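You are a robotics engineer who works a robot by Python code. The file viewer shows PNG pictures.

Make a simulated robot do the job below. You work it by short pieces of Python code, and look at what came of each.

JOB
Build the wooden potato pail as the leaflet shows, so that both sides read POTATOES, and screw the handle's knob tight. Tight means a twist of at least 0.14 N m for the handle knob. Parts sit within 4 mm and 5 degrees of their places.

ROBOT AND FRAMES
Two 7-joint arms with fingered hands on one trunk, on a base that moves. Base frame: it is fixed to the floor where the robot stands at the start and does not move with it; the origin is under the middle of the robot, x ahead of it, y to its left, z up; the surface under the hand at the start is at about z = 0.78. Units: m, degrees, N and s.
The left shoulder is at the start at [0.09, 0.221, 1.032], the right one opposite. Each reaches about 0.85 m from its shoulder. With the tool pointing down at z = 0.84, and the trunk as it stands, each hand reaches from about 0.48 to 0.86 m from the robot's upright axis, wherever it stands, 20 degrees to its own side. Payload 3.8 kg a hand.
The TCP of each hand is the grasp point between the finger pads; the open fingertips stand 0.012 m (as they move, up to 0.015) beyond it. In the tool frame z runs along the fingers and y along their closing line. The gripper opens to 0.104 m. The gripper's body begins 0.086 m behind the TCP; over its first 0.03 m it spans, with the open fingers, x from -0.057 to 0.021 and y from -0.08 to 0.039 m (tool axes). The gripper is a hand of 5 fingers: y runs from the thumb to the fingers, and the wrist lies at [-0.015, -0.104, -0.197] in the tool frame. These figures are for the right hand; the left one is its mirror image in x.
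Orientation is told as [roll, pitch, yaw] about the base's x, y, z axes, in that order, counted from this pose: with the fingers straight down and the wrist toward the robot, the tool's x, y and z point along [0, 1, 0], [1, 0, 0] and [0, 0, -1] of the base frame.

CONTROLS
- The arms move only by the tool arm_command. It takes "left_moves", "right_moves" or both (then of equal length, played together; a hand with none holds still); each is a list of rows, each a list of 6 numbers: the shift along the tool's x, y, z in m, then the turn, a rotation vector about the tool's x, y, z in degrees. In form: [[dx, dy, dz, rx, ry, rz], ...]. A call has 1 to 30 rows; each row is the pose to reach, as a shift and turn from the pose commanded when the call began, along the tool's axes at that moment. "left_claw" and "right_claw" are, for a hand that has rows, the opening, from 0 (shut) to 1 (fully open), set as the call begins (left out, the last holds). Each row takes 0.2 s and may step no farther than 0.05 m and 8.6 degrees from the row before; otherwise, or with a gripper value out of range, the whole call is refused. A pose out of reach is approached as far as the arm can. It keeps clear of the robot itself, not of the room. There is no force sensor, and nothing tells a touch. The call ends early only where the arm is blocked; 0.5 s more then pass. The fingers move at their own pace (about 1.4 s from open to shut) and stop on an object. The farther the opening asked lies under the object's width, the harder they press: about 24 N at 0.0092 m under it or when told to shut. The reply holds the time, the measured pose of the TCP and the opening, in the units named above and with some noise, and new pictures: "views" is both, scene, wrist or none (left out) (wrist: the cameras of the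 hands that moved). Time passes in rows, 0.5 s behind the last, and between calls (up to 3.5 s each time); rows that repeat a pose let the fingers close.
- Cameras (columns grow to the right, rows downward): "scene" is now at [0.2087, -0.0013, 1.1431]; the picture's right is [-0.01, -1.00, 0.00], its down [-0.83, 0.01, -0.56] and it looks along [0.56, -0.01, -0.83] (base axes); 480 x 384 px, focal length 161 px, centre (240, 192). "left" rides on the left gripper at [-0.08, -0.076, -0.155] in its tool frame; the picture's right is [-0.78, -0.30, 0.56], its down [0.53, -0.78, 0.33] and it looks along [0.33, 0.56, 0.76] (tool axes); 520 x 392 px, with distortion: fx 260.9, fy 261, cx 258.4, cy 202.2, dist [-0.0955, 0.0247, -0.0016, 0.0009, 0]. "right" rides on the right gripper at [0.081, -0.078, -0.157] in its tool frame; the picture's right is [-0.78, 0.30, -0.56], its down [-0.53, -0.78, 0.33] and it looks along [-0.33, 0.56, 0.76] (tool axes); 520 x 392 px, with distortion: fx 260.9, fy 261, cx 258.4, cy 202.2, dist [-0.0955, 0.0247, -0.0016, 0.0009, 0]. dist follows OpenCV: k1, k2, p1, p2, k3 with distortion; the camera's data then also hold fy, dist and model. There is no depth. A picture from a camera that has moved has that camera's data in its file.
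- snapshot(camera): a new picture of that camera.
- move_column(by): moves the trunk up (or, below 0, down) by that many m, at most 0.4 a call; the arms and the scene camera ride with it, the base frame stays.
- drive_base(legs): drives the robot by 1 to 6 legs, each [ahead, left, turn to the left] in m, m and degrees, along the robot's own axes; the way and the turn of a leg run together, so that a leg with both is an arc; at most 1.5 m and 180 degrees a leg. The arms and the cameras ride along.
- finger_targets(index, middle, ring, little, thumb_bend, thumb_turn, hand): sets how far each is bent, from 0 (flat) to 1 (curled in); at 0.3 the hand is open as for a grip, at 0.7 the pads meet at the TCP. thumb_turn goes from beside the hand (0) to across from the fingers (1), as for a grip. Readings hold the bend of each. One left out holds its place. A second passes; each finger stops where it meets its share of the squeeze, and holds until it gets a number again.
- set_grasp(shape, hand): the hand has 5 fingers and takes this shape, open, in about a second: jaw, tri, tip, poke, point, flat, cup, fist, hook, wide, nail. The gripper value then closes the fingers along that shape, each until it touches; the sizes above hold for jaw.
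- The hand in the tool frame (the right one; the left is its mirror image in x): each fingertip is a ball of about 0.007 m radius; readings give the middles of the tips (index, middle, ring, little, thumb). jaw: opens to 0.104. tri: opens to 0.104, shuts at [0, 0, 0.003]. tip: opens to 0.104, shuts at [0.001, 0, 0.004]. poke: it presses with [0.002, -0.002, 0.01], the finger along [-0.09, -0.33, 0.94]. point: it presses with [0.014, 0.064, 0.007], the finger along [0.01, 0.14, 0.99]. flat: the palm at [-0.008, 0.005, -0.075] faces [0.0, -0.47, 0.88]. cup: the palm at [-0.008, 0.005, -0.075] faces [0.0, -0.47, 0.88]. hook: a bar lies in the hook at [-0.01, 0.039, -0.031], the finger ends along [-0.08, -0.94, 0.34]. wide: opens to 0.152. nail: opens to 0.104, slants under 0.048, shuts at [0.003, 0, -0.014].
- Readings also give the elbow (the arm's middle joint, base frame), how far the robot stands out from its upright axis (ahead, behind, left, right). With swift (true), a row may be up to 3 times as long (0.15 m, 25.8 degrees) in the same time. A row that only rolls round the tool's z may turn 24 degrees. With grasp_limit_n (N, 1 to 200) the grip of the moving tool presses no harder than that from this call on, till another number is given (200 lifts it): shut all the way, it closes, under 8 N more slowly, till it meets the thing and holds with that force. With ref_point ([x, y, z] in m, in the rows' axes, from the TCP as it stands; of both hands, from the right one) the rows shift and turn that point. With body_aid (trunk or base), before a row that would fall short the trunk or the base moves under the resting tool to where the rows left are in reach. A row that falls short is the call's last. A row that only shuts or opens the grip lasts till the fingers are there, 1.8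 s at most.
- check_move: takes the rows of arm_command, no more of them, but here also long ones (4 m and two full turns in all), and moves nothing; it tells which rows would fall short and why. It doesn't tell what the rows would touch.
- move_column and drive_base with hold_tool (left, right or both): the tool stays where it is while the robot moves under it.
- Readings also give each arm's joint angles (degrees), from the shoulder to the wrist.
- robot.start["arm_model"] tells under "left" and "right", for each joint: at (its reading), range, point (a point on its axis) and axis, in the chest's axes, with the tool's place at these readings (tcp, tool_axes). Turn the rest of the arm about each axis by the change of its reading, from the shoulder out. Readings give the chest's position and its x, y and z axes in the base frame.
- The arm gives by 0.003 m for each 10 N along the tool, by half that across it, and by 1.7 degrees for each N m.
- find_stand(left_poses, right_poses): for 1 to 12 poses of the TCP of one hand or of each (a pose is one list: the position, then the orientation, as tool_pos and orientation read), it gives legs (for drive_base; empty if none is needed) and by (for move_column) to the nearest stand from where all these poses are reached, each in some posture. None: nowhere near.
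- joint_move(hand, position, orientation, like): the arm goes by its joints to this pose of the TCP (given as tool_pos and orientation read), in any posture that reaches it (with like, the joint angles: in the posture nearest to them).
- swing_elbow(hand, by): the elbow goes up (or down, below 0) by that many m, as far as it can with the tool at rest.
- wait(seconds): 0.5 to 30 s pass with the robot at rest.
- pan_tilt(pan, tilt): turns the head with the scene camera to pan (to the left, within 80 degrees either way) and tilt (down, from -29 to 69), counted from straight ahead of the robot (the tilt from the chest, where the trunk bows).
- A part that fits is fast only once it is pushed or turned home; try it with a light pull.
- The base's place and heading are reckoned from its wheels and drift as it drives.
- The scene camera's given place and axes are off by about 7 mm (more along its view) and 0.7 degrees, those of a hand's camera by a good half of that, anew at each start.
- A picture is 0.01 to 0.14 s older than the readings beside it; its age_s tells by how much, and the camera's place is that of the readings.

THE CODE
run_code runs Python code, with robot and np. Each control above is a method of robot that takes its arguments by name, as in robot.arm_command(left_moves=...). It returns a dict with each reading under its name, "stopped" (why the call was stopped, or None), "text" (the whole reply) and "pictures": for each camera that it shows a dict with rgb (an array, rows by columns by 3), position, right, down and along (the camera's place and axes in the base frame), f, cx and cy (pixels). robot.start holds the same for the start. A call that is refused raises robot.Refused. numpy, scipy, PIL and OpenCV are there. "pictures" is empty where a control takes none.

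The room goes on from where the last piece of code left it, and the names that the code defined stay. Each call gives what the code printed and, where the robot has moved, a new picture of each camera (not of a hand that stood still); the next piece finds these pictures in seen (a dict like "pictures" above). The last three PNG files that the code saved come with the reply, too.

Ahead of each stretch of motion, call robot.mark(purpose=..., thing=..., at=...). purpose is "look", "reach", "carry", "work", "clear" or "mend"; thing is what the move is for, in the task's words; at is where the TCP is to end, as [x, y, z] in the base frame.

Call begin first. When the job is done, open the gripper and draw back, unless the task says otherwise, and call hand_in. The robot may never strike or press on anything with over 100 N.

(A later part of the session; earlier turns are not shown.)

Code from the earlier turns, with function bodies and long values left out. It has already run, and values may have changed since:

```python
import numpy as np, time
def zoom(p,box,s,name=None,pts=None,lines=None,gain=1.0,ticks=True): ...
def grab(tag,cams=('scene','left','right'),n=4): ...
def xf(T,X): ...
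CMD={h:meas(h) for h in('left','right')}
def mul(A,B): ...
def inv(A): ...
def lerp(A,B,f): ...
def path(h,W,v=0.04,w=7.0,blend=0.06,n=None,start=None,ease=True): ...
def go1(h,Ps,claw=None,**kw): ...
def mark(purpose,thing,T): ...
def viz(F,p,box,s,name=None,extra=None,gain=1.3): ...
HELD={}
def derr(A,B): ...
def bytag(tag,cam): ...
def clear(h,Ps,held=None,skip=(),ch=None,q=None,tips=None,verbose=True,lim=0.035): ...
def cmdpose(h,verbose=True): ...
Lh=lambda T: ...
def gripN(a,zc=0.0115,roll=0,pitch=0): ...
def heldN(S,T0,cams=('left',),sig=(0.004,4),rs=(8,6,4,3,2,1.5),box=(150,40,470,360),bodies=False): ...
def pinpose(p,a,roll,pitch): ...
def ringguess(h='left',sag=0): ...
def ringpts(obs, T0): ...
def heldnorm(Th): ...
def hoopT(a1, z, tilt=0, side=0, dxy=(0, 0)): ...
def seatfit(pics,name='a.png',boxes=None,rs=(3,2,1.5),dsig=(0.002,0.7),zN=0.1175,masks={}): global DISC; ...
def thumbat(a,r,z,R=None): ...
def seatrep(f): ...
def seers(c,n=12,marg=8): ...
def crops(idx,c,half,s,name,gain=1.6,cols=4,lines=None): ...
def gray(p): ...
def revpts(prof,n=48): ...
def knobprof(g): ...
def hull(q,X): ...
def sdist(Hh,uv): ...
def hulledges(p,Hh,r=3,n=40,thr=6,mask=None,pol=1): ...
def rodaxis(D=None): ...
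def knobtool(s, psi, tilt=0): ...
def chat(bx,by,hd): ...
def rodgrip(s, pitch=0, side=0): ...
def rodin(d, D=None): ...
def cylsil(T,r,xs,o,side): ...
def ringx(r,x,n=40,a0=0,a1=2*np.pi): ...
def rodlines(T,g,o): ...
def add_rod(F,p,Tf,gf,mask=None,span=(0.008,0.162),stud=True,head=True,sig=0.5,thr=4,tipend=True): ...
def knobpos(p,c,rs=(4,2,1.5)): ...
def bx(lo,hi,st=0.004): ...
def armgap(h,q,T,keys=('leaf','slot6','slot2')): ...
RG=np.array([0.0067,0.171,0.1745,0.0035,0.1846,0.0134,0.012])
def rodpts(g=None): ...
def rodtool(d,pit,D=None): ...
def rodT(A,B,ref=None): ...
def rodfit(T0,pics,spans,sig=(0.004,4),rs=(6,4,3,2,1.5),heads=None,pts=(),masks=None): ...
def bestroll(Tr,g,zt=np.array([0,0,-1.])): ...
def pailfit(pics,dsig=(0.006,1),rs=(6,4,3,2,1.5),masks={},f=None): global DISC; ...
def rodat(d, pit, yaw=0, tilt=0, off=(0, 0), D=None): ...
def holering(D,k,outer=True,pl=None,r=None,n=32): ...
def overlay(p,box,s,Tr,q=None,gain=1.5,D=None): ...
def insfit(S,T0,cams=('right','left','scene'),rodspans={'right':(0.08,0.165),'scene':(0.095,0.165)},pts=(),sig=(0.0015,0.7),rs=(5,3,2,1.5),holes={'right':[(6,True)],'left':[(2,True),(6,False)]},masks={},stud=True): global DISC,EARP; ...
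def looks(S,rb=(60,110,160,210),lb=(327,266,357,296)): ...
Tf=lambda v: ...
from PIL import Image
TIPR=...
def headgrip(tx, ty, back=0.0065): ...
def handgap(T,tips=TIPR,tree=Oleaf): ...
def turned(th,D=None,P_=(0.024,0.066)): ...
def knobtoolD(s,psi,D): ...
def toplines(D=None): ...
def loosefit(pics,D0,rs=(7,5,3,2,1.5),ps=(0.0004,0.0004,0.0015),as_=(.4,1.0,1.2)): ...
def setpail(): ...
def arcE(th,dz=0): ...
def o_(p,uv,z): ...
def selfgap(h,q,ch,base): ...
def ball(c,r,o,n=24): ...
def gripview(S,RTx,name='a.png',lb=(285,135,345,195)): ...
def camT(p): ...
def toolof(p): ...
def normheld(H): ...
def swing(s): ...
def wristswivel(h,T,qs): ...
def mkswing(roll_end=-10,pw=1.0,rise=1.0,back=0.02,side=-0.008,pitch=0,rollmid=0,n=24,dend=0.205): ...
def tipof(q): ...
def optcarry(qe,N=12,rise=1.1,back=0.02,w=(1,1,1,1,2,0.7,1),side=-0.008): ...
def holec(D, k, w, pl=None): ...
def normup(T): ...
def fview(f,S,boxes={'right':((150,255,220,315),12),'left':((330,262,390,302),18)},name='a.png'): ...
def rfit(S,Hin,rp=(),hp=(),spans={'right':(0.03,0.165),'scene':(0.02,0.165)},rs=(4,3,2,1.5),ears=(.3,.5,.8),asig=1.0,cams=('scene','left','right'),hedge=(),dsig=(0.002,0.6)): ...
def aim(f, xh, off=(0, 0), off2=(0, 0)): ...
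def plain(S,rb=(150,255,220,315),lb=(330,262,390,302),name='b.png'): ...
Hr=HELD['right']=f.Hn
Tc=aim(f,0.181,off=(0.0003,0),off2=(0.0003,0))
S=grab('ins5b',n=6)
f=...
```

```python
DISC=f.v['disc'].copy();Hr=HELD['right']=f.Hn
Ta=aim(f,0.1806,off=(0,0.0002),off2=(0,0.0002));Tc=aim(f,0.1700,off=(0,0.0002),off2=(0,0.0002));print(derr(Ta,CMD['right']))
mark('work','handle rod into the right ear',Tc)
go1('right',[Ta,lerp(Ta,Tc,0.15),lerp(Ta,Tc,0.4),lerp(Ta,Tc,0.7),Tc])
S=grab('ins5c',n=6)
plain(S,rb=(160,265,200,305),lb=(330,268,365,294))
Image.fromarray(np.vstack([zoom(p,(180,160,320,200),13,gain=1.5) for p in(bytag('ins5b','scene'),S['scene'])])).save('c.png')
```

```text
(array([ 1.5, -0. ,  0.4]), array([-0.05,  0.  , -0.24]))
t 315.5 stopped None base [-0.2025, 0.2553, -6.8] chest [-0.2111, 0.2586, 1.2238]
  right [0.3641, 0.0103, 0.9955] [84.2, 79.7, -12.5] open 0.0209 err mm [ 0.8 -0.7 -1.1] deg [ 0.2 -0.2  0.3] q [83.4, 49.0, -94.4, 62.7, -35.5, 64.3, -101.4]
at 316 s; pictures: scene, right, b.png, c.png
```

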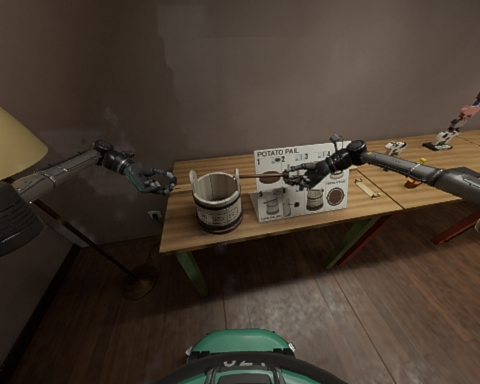

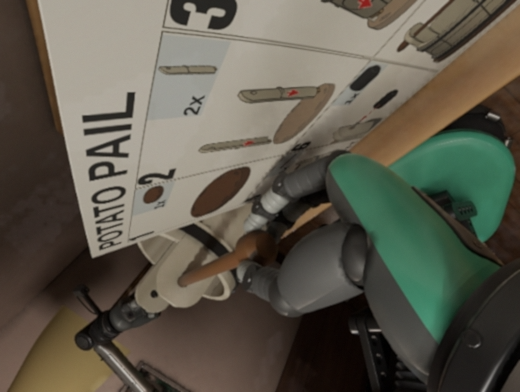

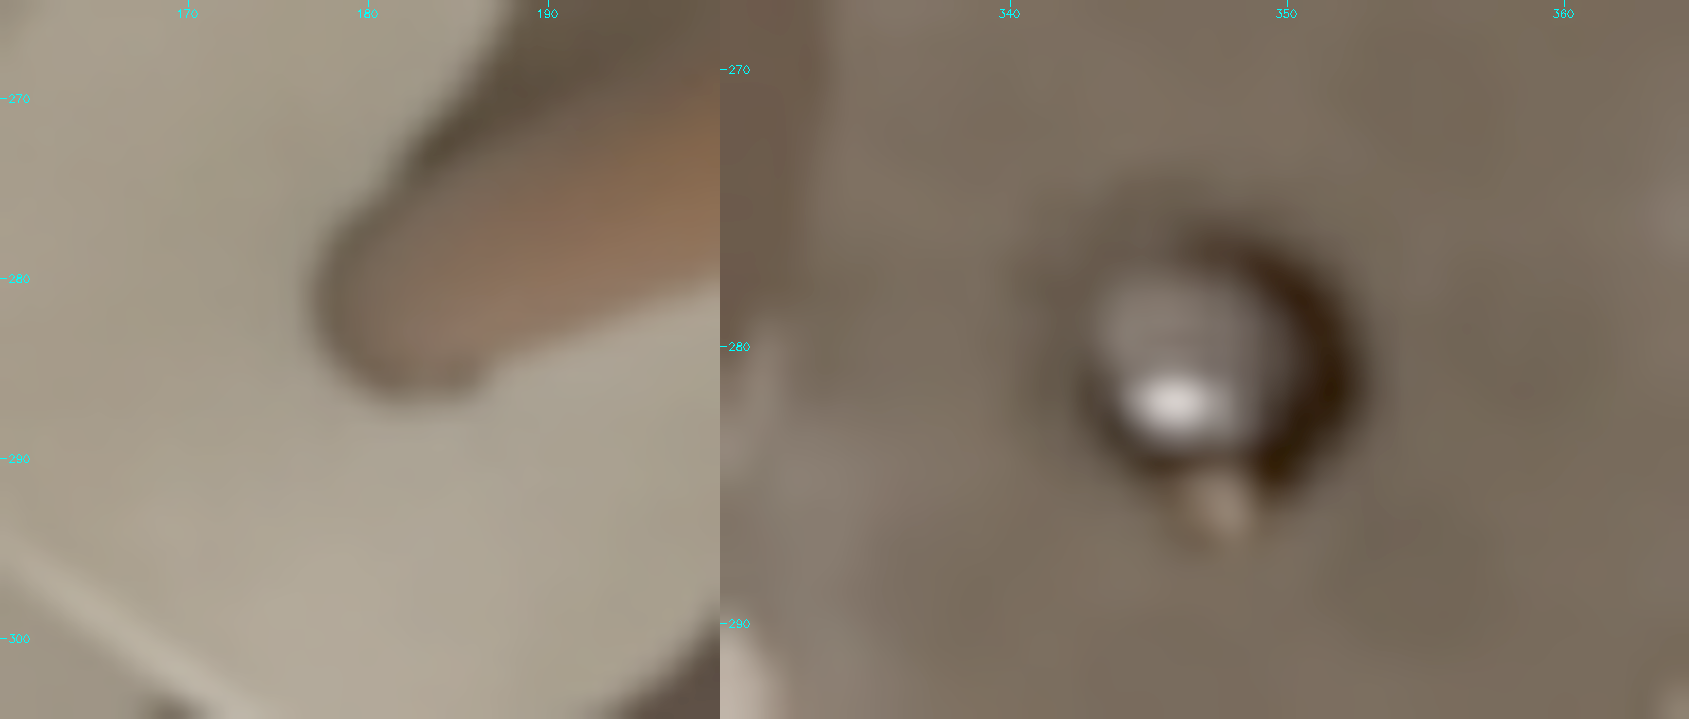

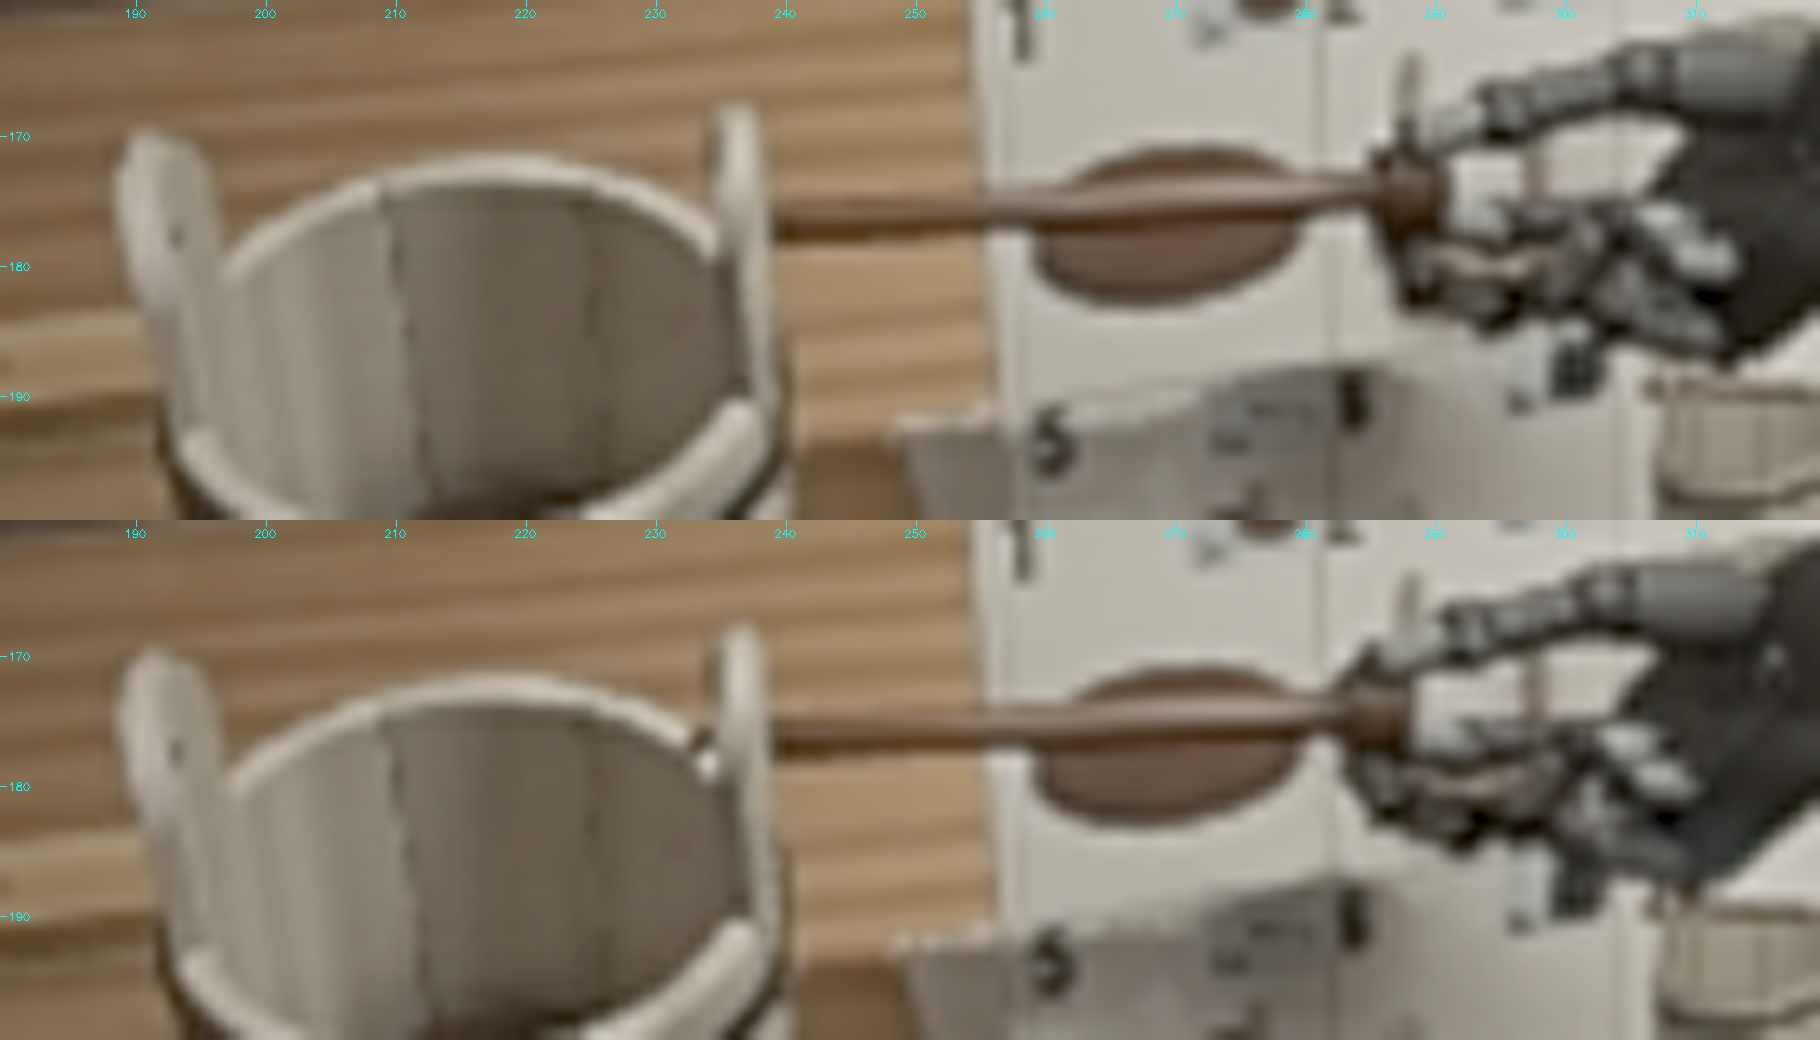

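```python
f=rfit(S,Hr,asig=0.25,rp=[('left',RG[4],(345.3,279.7),0.6)],hp=[('left',6,1,(347.5,281.0),0.4),('right',6,0,(182.6,281.4),0.5)],hedge=[('left',2,True),('right',2,False)],spans={'right':(0.03,0.15),'scene':(0.02,0.16)})
DISC=f.v['disc'].copy();Hr=HELD['right']=f.Hn
Tc=aim(f,0.085);print(derr(Tc,CMD['right']))
P=path('right',[Tc],v=0.012);clear('right',P,tips=TIPR,lim=0.03)
mark('work','handle rod through the ears',Tc)
go1('right',P)
S=grab('ins5d',n=6)
plain(S,rb=(150,240,240,315),lb=(285,250,375,305))
Image.fromarray(np.vstack([zoom(p,(180,160,320,200),13,gain=1.5) for p in(bytag('ins5c','scene'),S['scene'])])).save('c.png')
```

```text
disc [ 0.3816  0.2714  0.8042 -3.7912] rms 0.63 rod in hand [ 0.1 -0.7 -0.3] [ 0.36 -0.21] ear leans [np.float64(0.1), np.float64(-0.3)]
holes (mid) in rod frame [along, toward robot, up] mm: {6: [171.2, -0.4, 1.4], 2: [332.8, -0.4, 1.9]}
(array([ 5.9, 86. ,  0.5]), array([ 0.19, -0.01, -0.01]))
right 10 rows; ik err 0.0 q end [ 80.  45. -89.  71. -44.  56. -90.] | leaf-f0 21@9
t 318.0 stopped None base [-0.2025, 0.2553, -6.8] chest [-0.2113, 0.2585, 1.2241]
  right [0.3708, 0.0966, 0.9952] [84.7, 79.8, -12.2] open 0.0205 err mm [ 1.6 -0.4 -1.8] deg [ 0.1 -0.1  0.2] q [85.3, 44.5, -97.5, 70.7, -37.1, 53.7, -93.6]
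at 318 s; pictures: scene, right, c.png
```

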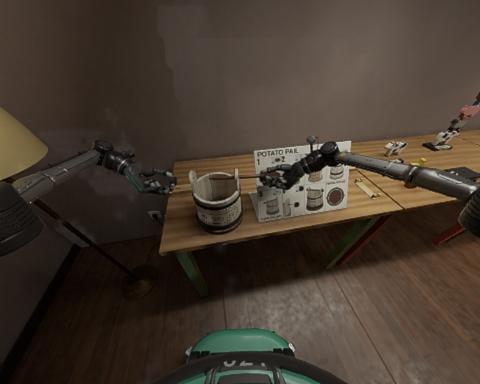

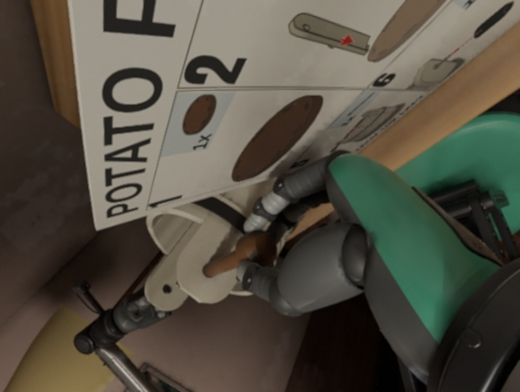

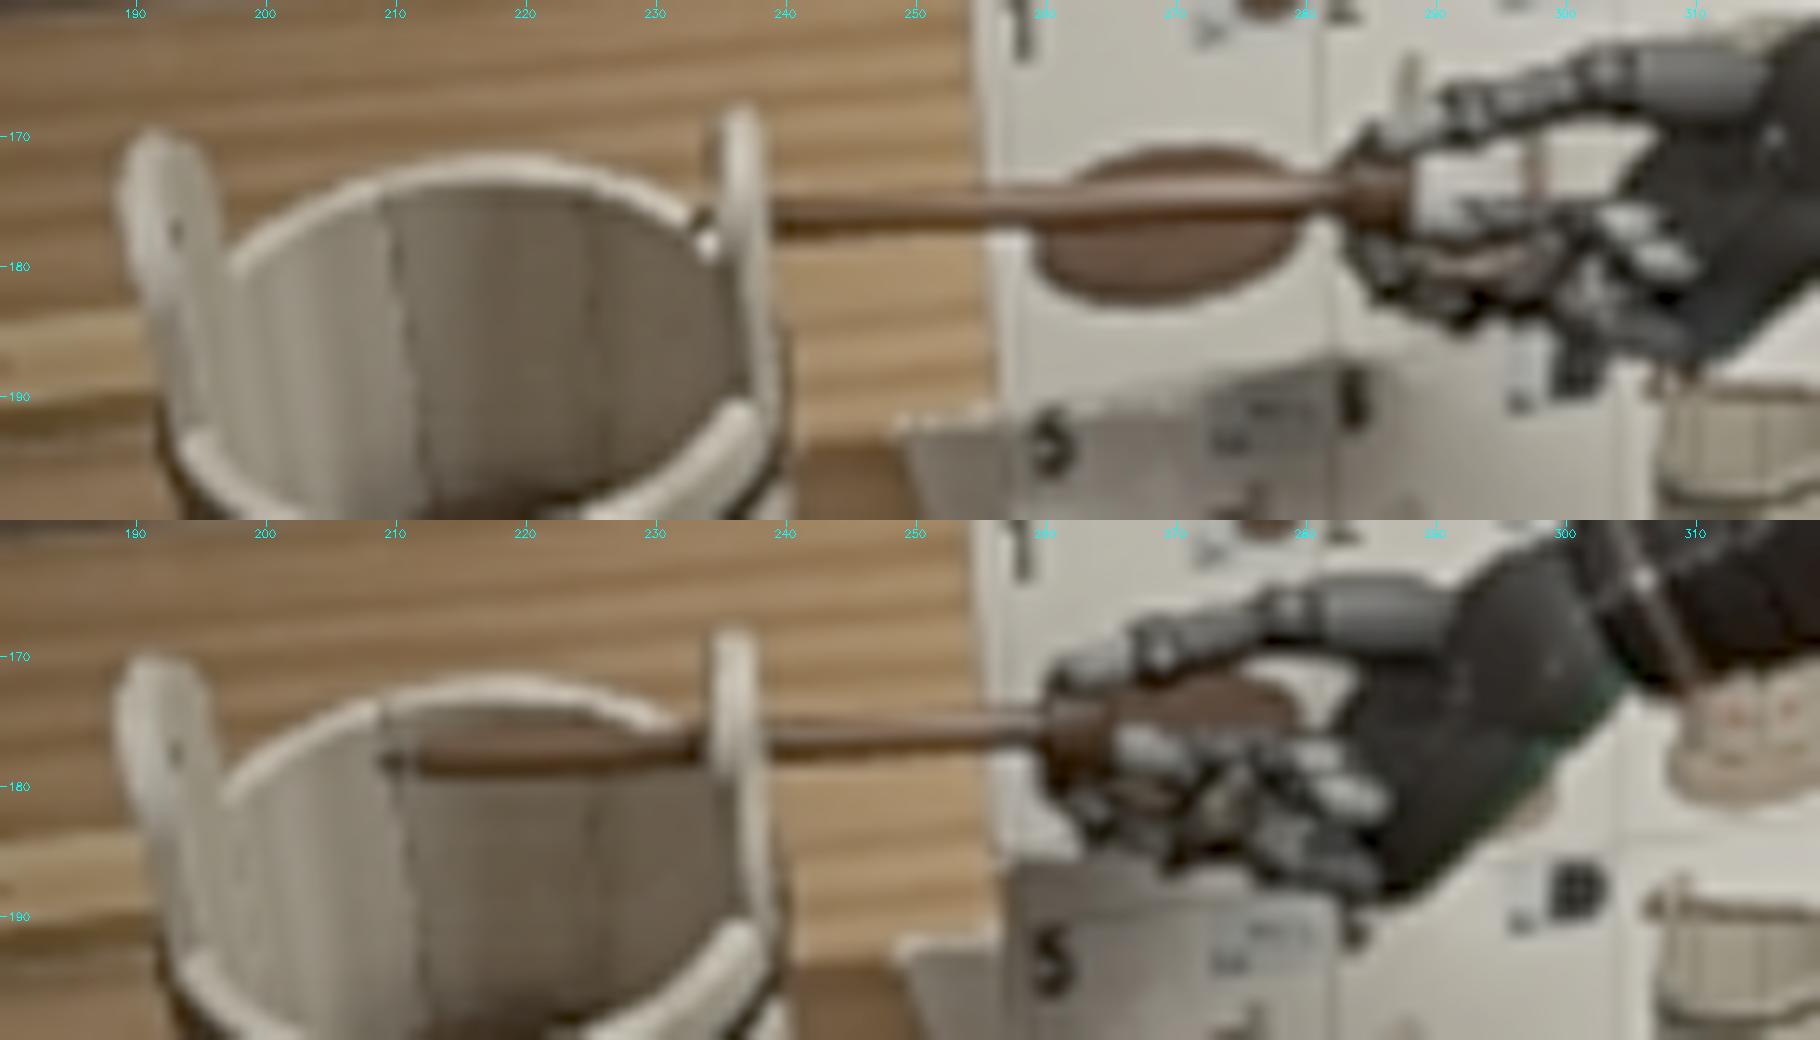

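```python
Image.fromarray(np.hstack([zoom(S['right'],(150,235,260,315),8,gain=1.5),zoom(S['left'],(285,250,385,305),11.64,gain=1.6)[:640]])[:,:2000]).save('b.png')
```

```text
at 318 s; pictures: b.png
```

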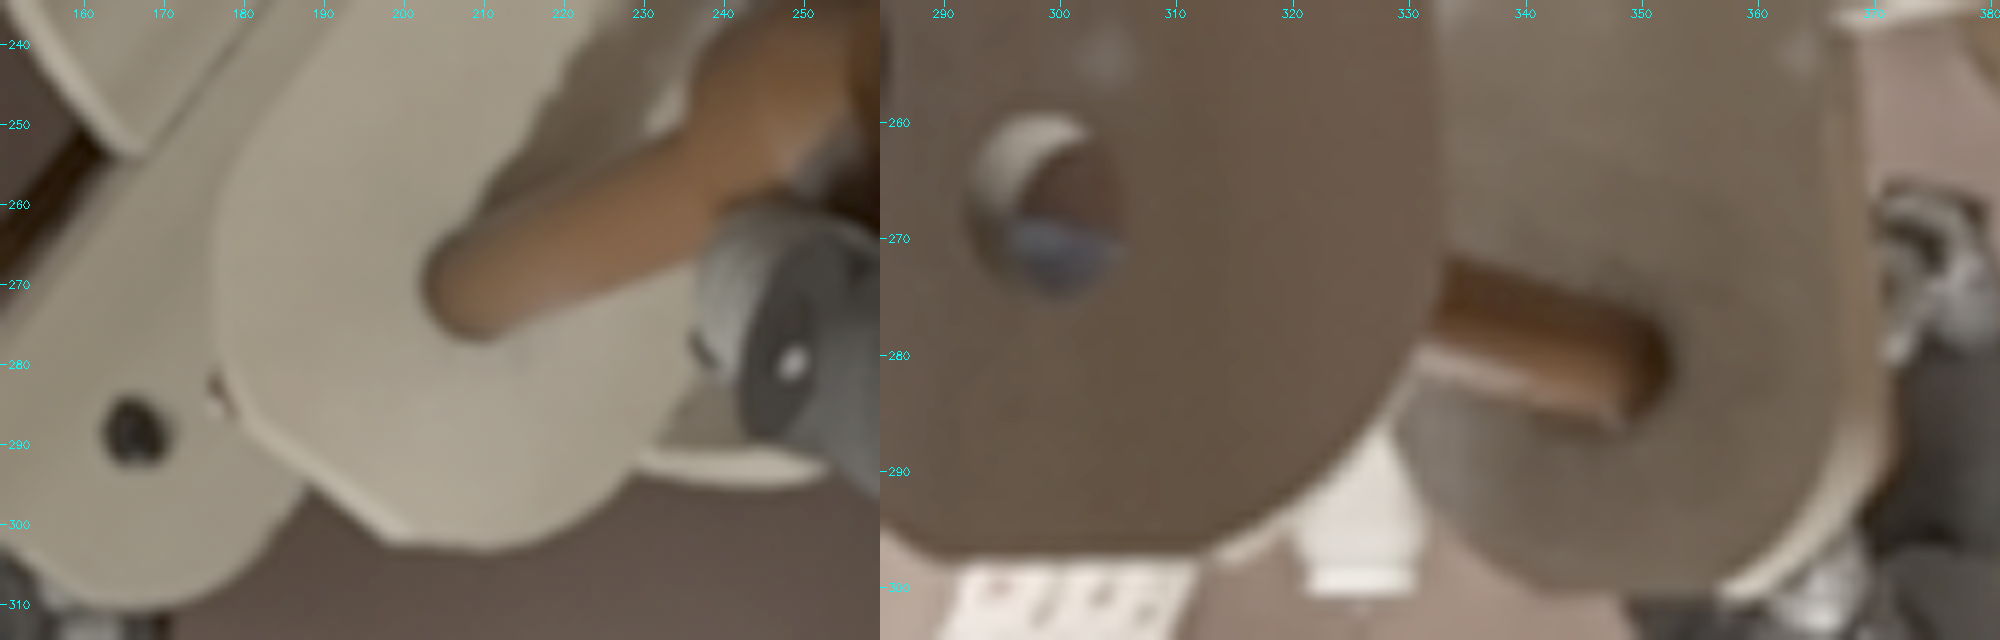

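```python
f=rfit(S,Hr,asig=0.5,ears=(.3,.9,.8),rp=[('right',RG[4],(178.3,283.5),0.7),('scene',RG[4],(208.7,178.0),0.6)],hp=[('left',6,1,(347.4,281.0),0.4),('right',6,0,(209.0,269.7),0.5),('right',2,0.5,(166.4,288.4),0.3)],hedge=[('left',2,True)],spans={'right':(0.015,0.07),'scene':(0.01,0.16),'left':(0.095,0.125)})
fview(f,S,boxes={'right':((150,240,250,305),9),'left':((288,255,372,305),11.7)})
Image.fromarray(viz(f,S['scene'],(180,160,320,210),13)).save('c.png')
```

```text
disc [ 0.3821  0.2725  0.8042 -3.8401] rms 0.66 rod in hand [1.  0.6 0.2] [-0.18 -0.15] ear leans [np.float64(0.4), np.float64(-0.4)]
holes (mid) in rod frame [along, toward robot, up] mm: {6: [85.6, -0.0, 0.2], 2: [247.9, 0.1, 0.3]}
at 318 s; pictures: a.png, c.png
```

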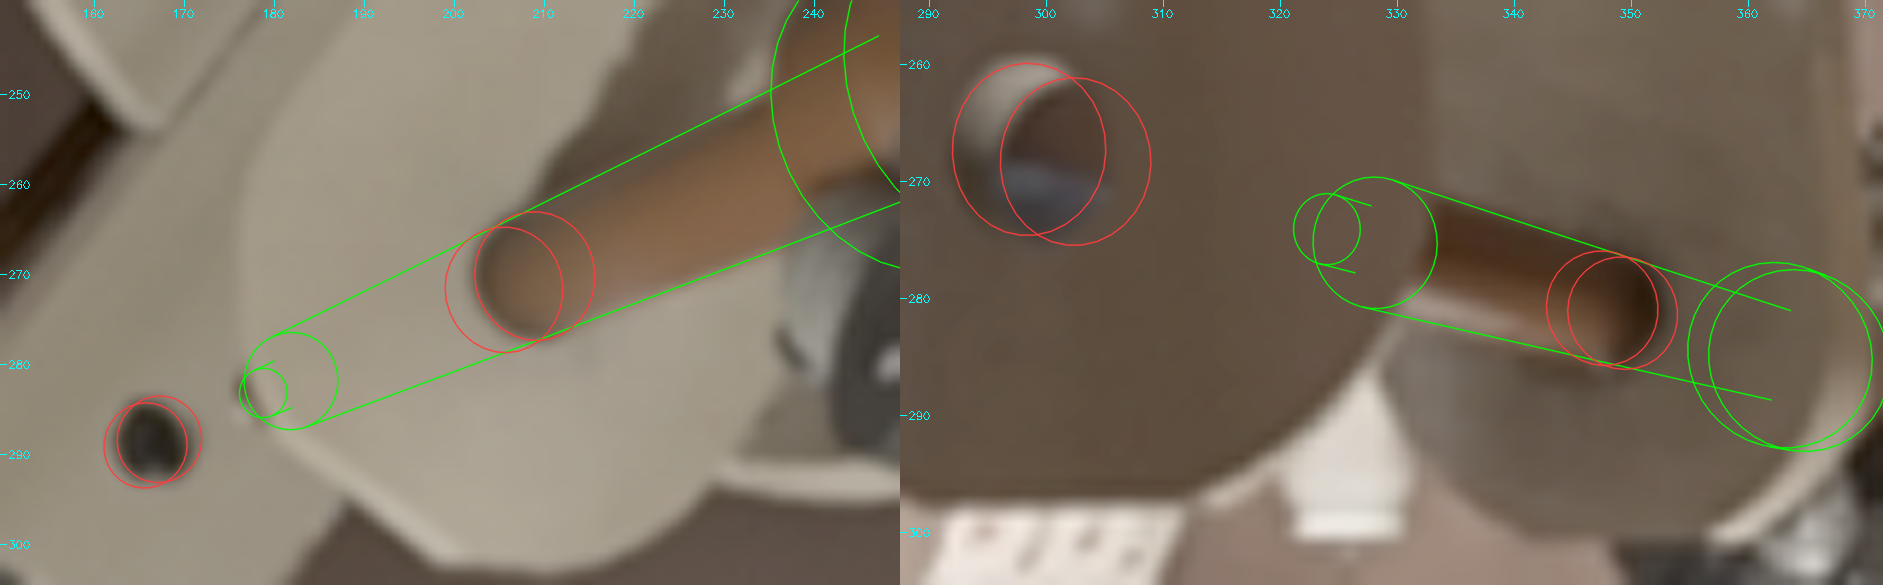

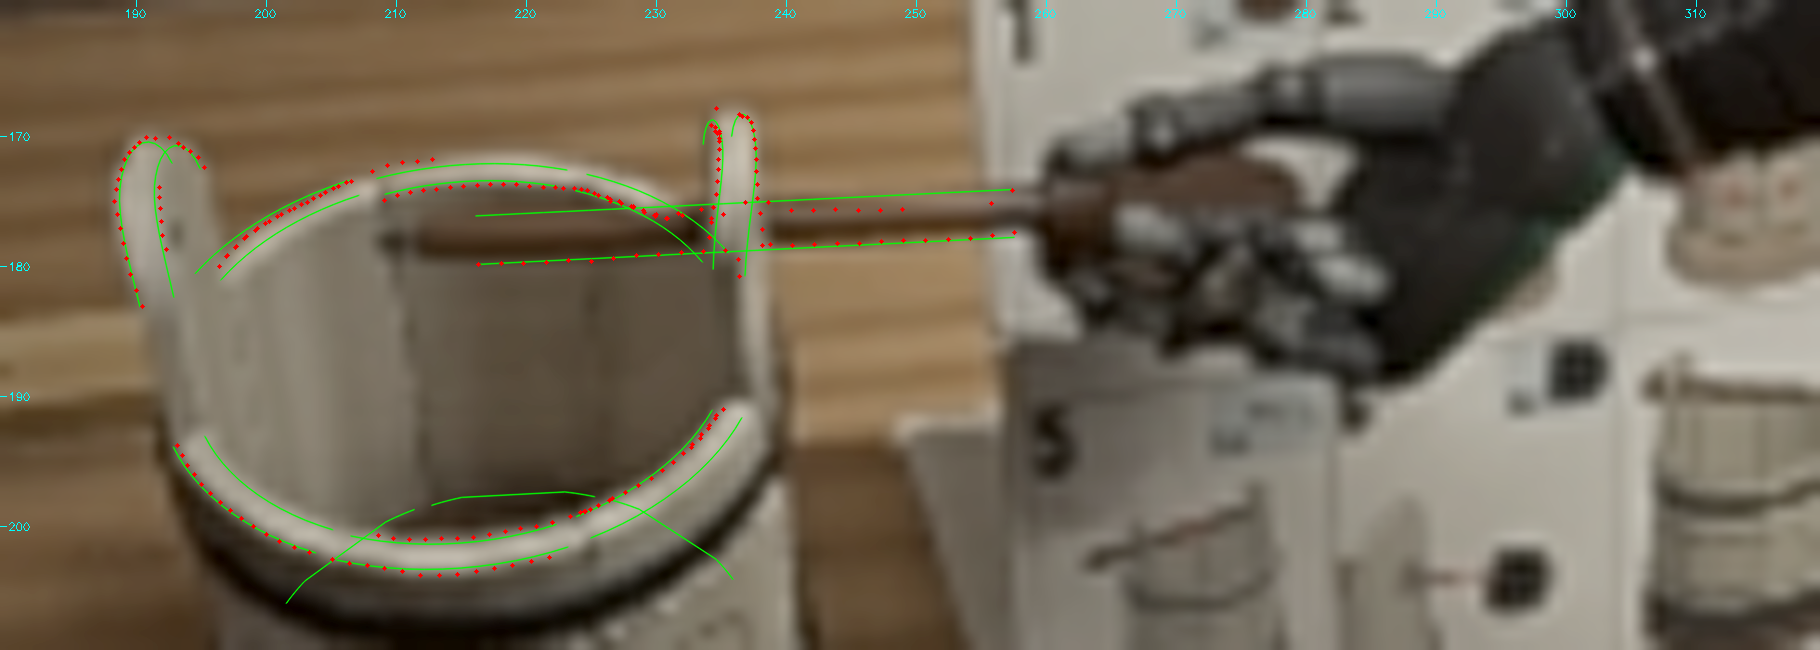

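```python
DISC=f.v['disc'].copy();Hr=HELD['right']=f.Hn
Tc=aim(f,0.0195);print(derr(Tc,CMD['right']))
P=path('right',[Tc],v=0.011);clear('right',P,tips=TIPR,lim=0.03)
mark('work','handle rod through the ears',Tc)
go1('right',P)
S=grab('ins5e',n=6)
Image.fromarray(np.hstack([zoom(S['right'],(160,215,290,315),6.4,gain=1.5),zoom(S['left'],(285,250,385,305),11.64,gain=1.6)[:640]])[:,:2000]).save('b.png')
Image.fromarray(np.vstack([zoom(p,(170,160,310,200),13,gain=1.5) for p in(bytag('ins5d','scene'),S['scene'])])).save('c.png')
```

```text
(array([ 4.5, 66. ,  0. ]), array([ 0.04, -0.  ,  0.04]))
right 9 rows; ik err 0.0 q end [ 82.  39. -92.  73. -46.  49. -84.] | slot6-thb 12@8, leaf-f0 17@5
t 320.2 stopped None base [-0.2025, 0.2553, -6.8] chest [-0.2112, 0.2585, 1.224]
  right [0.3741, 0.1608, 0.9962] [84.0, 79.9, -12.8] open 0.0196 err mm [ 0.4 -2.2 -0.8] deg [-0.1 -0.   0.2] q [86.1, 38.9, -98.2, 73.6, -40.3, 47.4, -86.7]
at 320 s; pictures: scene, right, b.png, c.png
```

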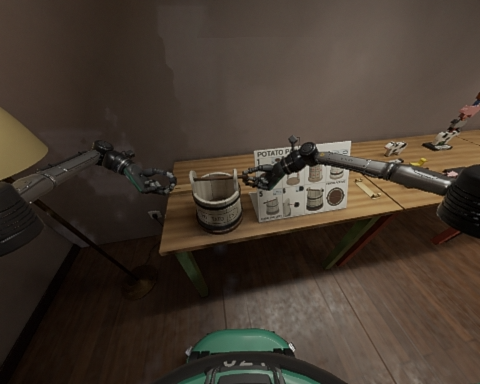

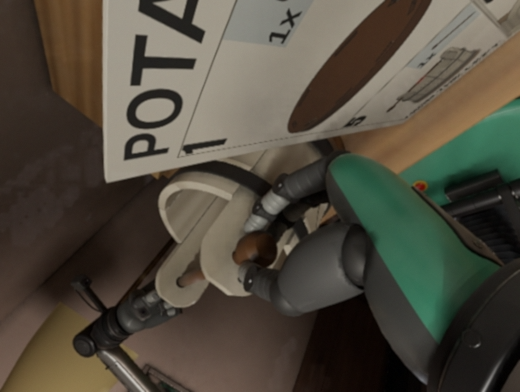

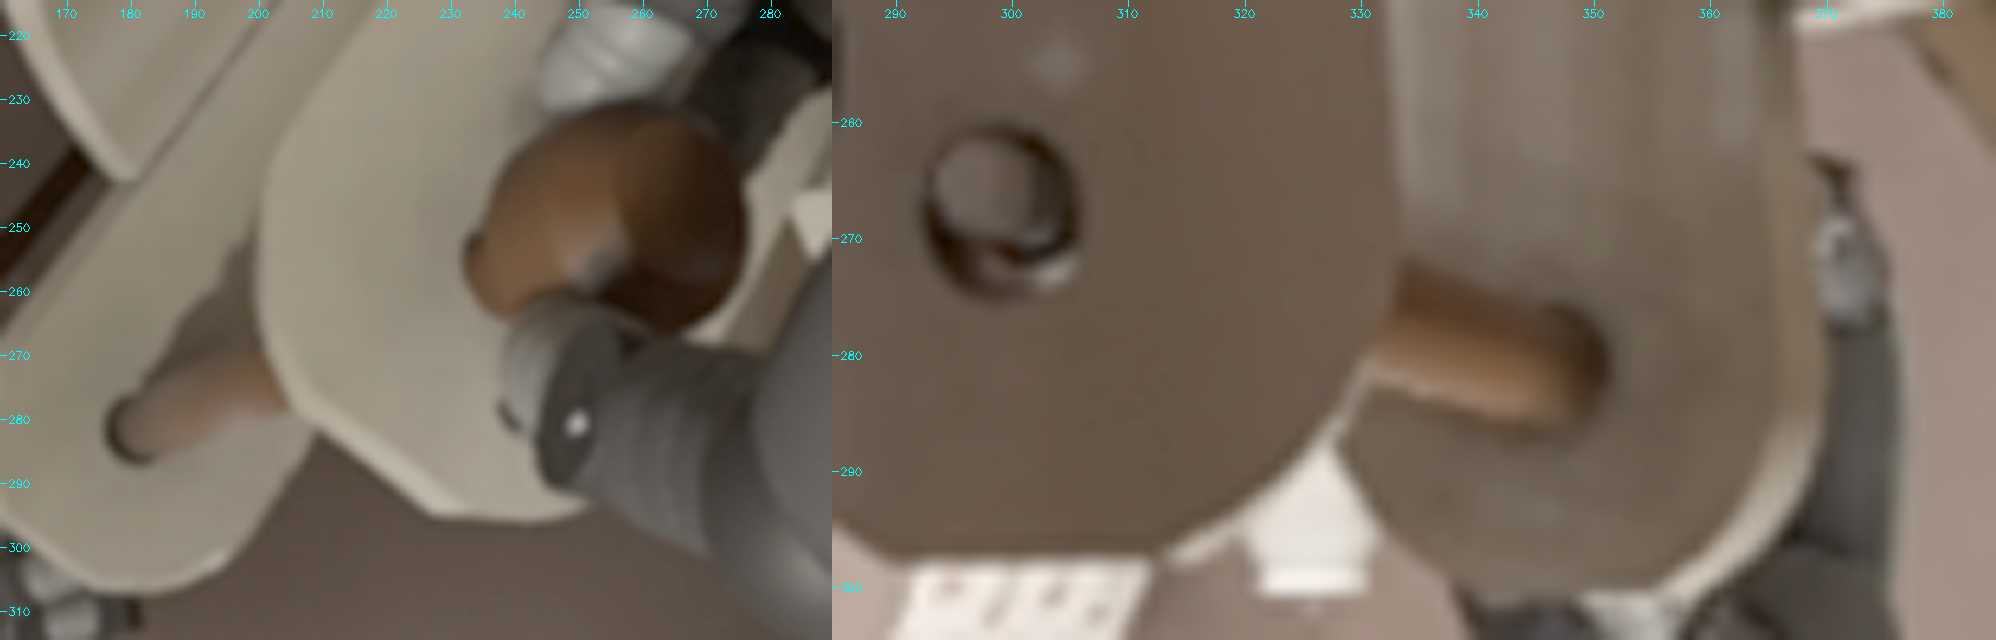

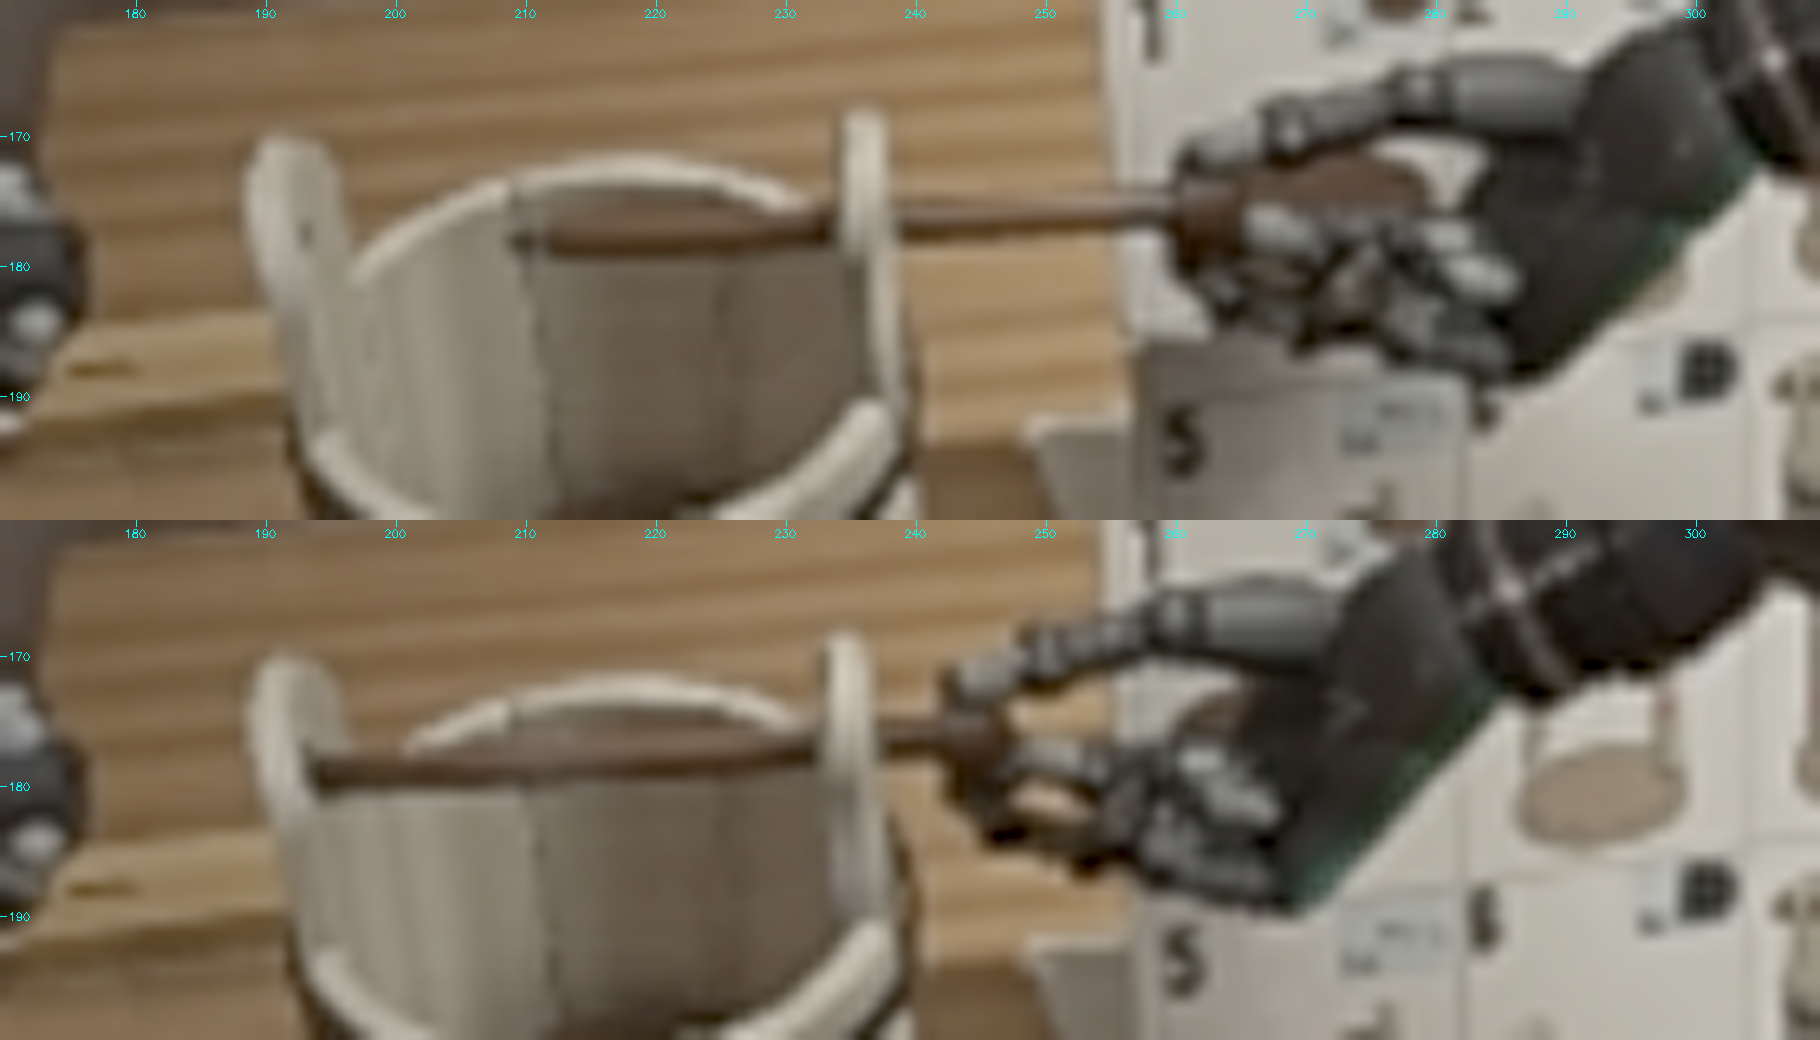

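```python
f=rfit(S,Hr,asig=0.6,ears=(.4,2.0,1.0),rs=(6,4,3,2,1.5),rp=[('left',RG[4],(297.3,265.3),0.3),('right',0.172,(182.3,281.3),0.6)],hp=[('left',6,1,(345.8,281.0),0.5),('right',2,1,(181.2,281.6),0.5),('left',2,0,(299,267.8),0.3)],hedge=[('left',2,True)],spans={'right':(0.10,0.16),'scene':(0.04,0.16),'left':(0.04,0.075)})
fview(f,S,boxes={'right':((165,225,285,305),8),'left':((288,255,372,305),12)})
Image.fromarray(viz(f,S['scene'],(180,160,320,210),13)).save('c.png')
print({k:np.round(f.H[k],4) for k in f.H},[np.round(np.r_[f.v['pl%d'%k][:3]*1e3,np.degrees(f.v['pl%d'%k][3:])],1) for k in(6,2)])
Tn=normup(f.T);print(Tn[0],Tn[1][:,0],[np.round(holec(DISC,k,0.5),4) for k in(6,2)])
print(np.round(xf(inv(Tn),np.array([holec(DISC,k,0.5) for k in(6,2)]))*1e3,1))
```

```text
disc [ 0.3812  0.2714  0.8045 -3.8135] rms 0.66 rod in hand [ 1.7 -0.   0.1] [0.72 0.4 ] ear leans [np.float64(-1.6), np.float64(-0.0)]
holes (mid) in rod frame [along, toward robot, up] mm: {6: [21.9, 0.4, -1.3], 2: [178.7, -0.7, 1.5]}
{6: array([0.3757, 0.1959, 0.9943]), 2: array([0.3868, 0.3522, 0.9942])} [array([-0. , -0. ,  0.4,  0.1, -1.6,  0.2]), array([ 0. , -0. ,  0. ,  0.1, -0. ,  0.2])]
[0.3747 0.174  0.9959] [ 0.0639  0.9978 -0.0178] [array([0.3767, 0.1916, 0.9939]), array([0.3875, 0.3534, 0.9939])]
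[[ 17.8  -0.9  -1.7]
 [179.9  -1.4   1.2]]
at 320 s; pictures: a.png, c.png
```

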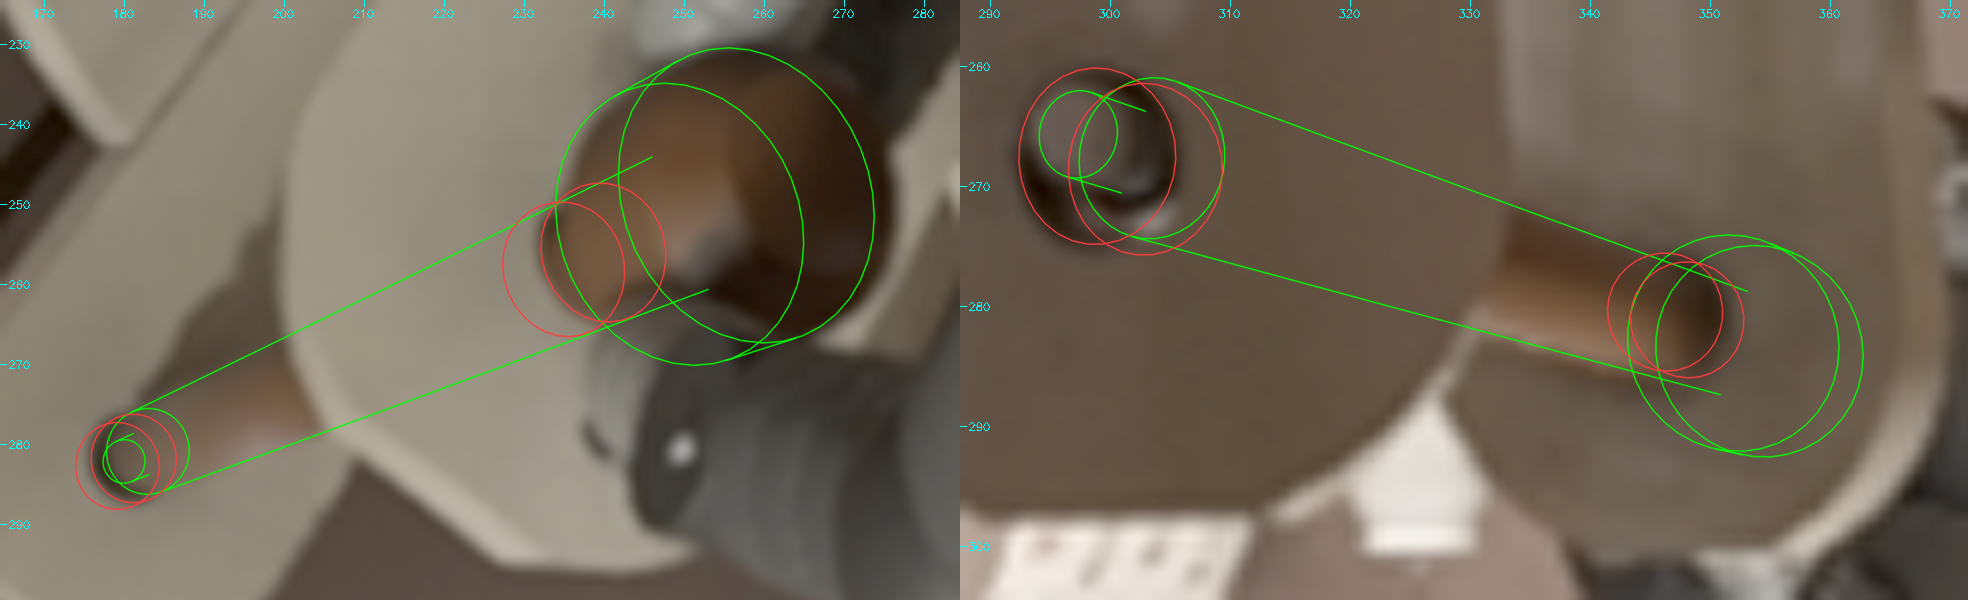

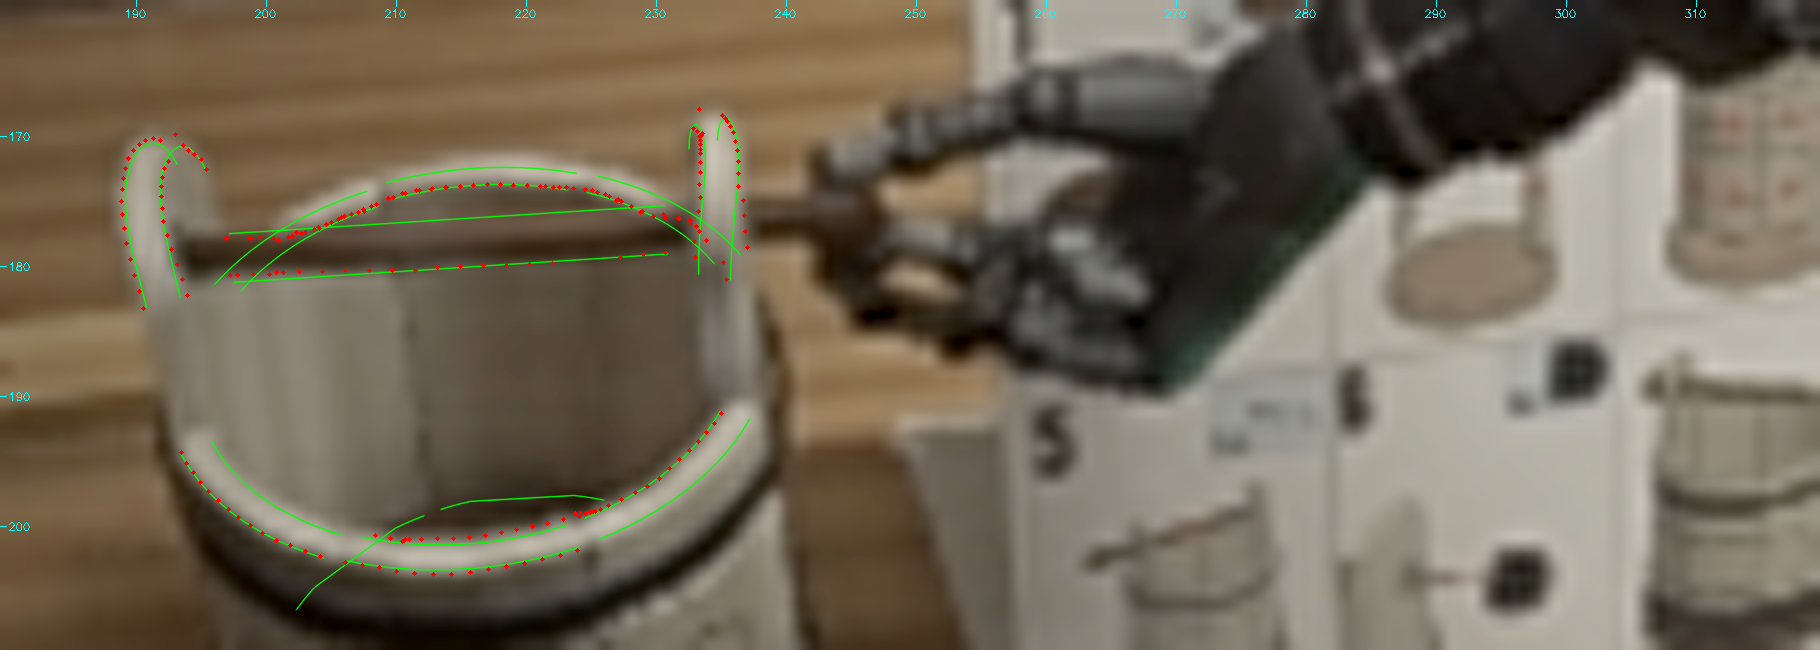

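```python
Hr=HELD['right']=f.Hn
Tc=aim(f,0.0219+0.0005,off=(-0.0007,-0.0002),off2=(-0.0005,0.0));print(derr(Tc,CMD['right']))
mark('work','handle rod through the ears',Tc)
go1('right',path('right',[Tc],n=2))
S=grab('ins5f',n=6)
def look2(S,prev,rb=(160,215,290,315),lb=(285,250,385,305)):
    Image.fromarray(np.hstack([zoom(S['right'],rb,640/(rb[3]-rb[1]),gain=1.5)[:639],zoom(S['left'],lb,640/(lb[3]-lb[1]),gain=1.6)[:639]])[:,:2000]).save('b.png')
    Image.fromarray(np.vstack([zoom(p,(160,160,300,200),13,gain=1.5) for p in(bytag(prev,'scene'),S['scene'])])).save('c.png')
look2(S,'ins5e')
```

```text
(array([ 0.1, -0.5, -2.1]), array([ 1.07, -0.07, -0.32]))
t 320.9 stopped None base [-0.2025, 0.2554, -6.8] chest [-0.2111, 0.2585, 1.224]
  right [0.3752, 0.161, 0.9971] [91.3, 79.7, -6.2] open 0.0196 err mm [ 1.3 -1.5  2.1] deg [ 0.1 -0.3 -0.1] q [85.0, 39.3, -97.4, 73.7, -39.5, 46.7, -87.5]
at 321 s; pictures: scene, right, b.png, c.png
```

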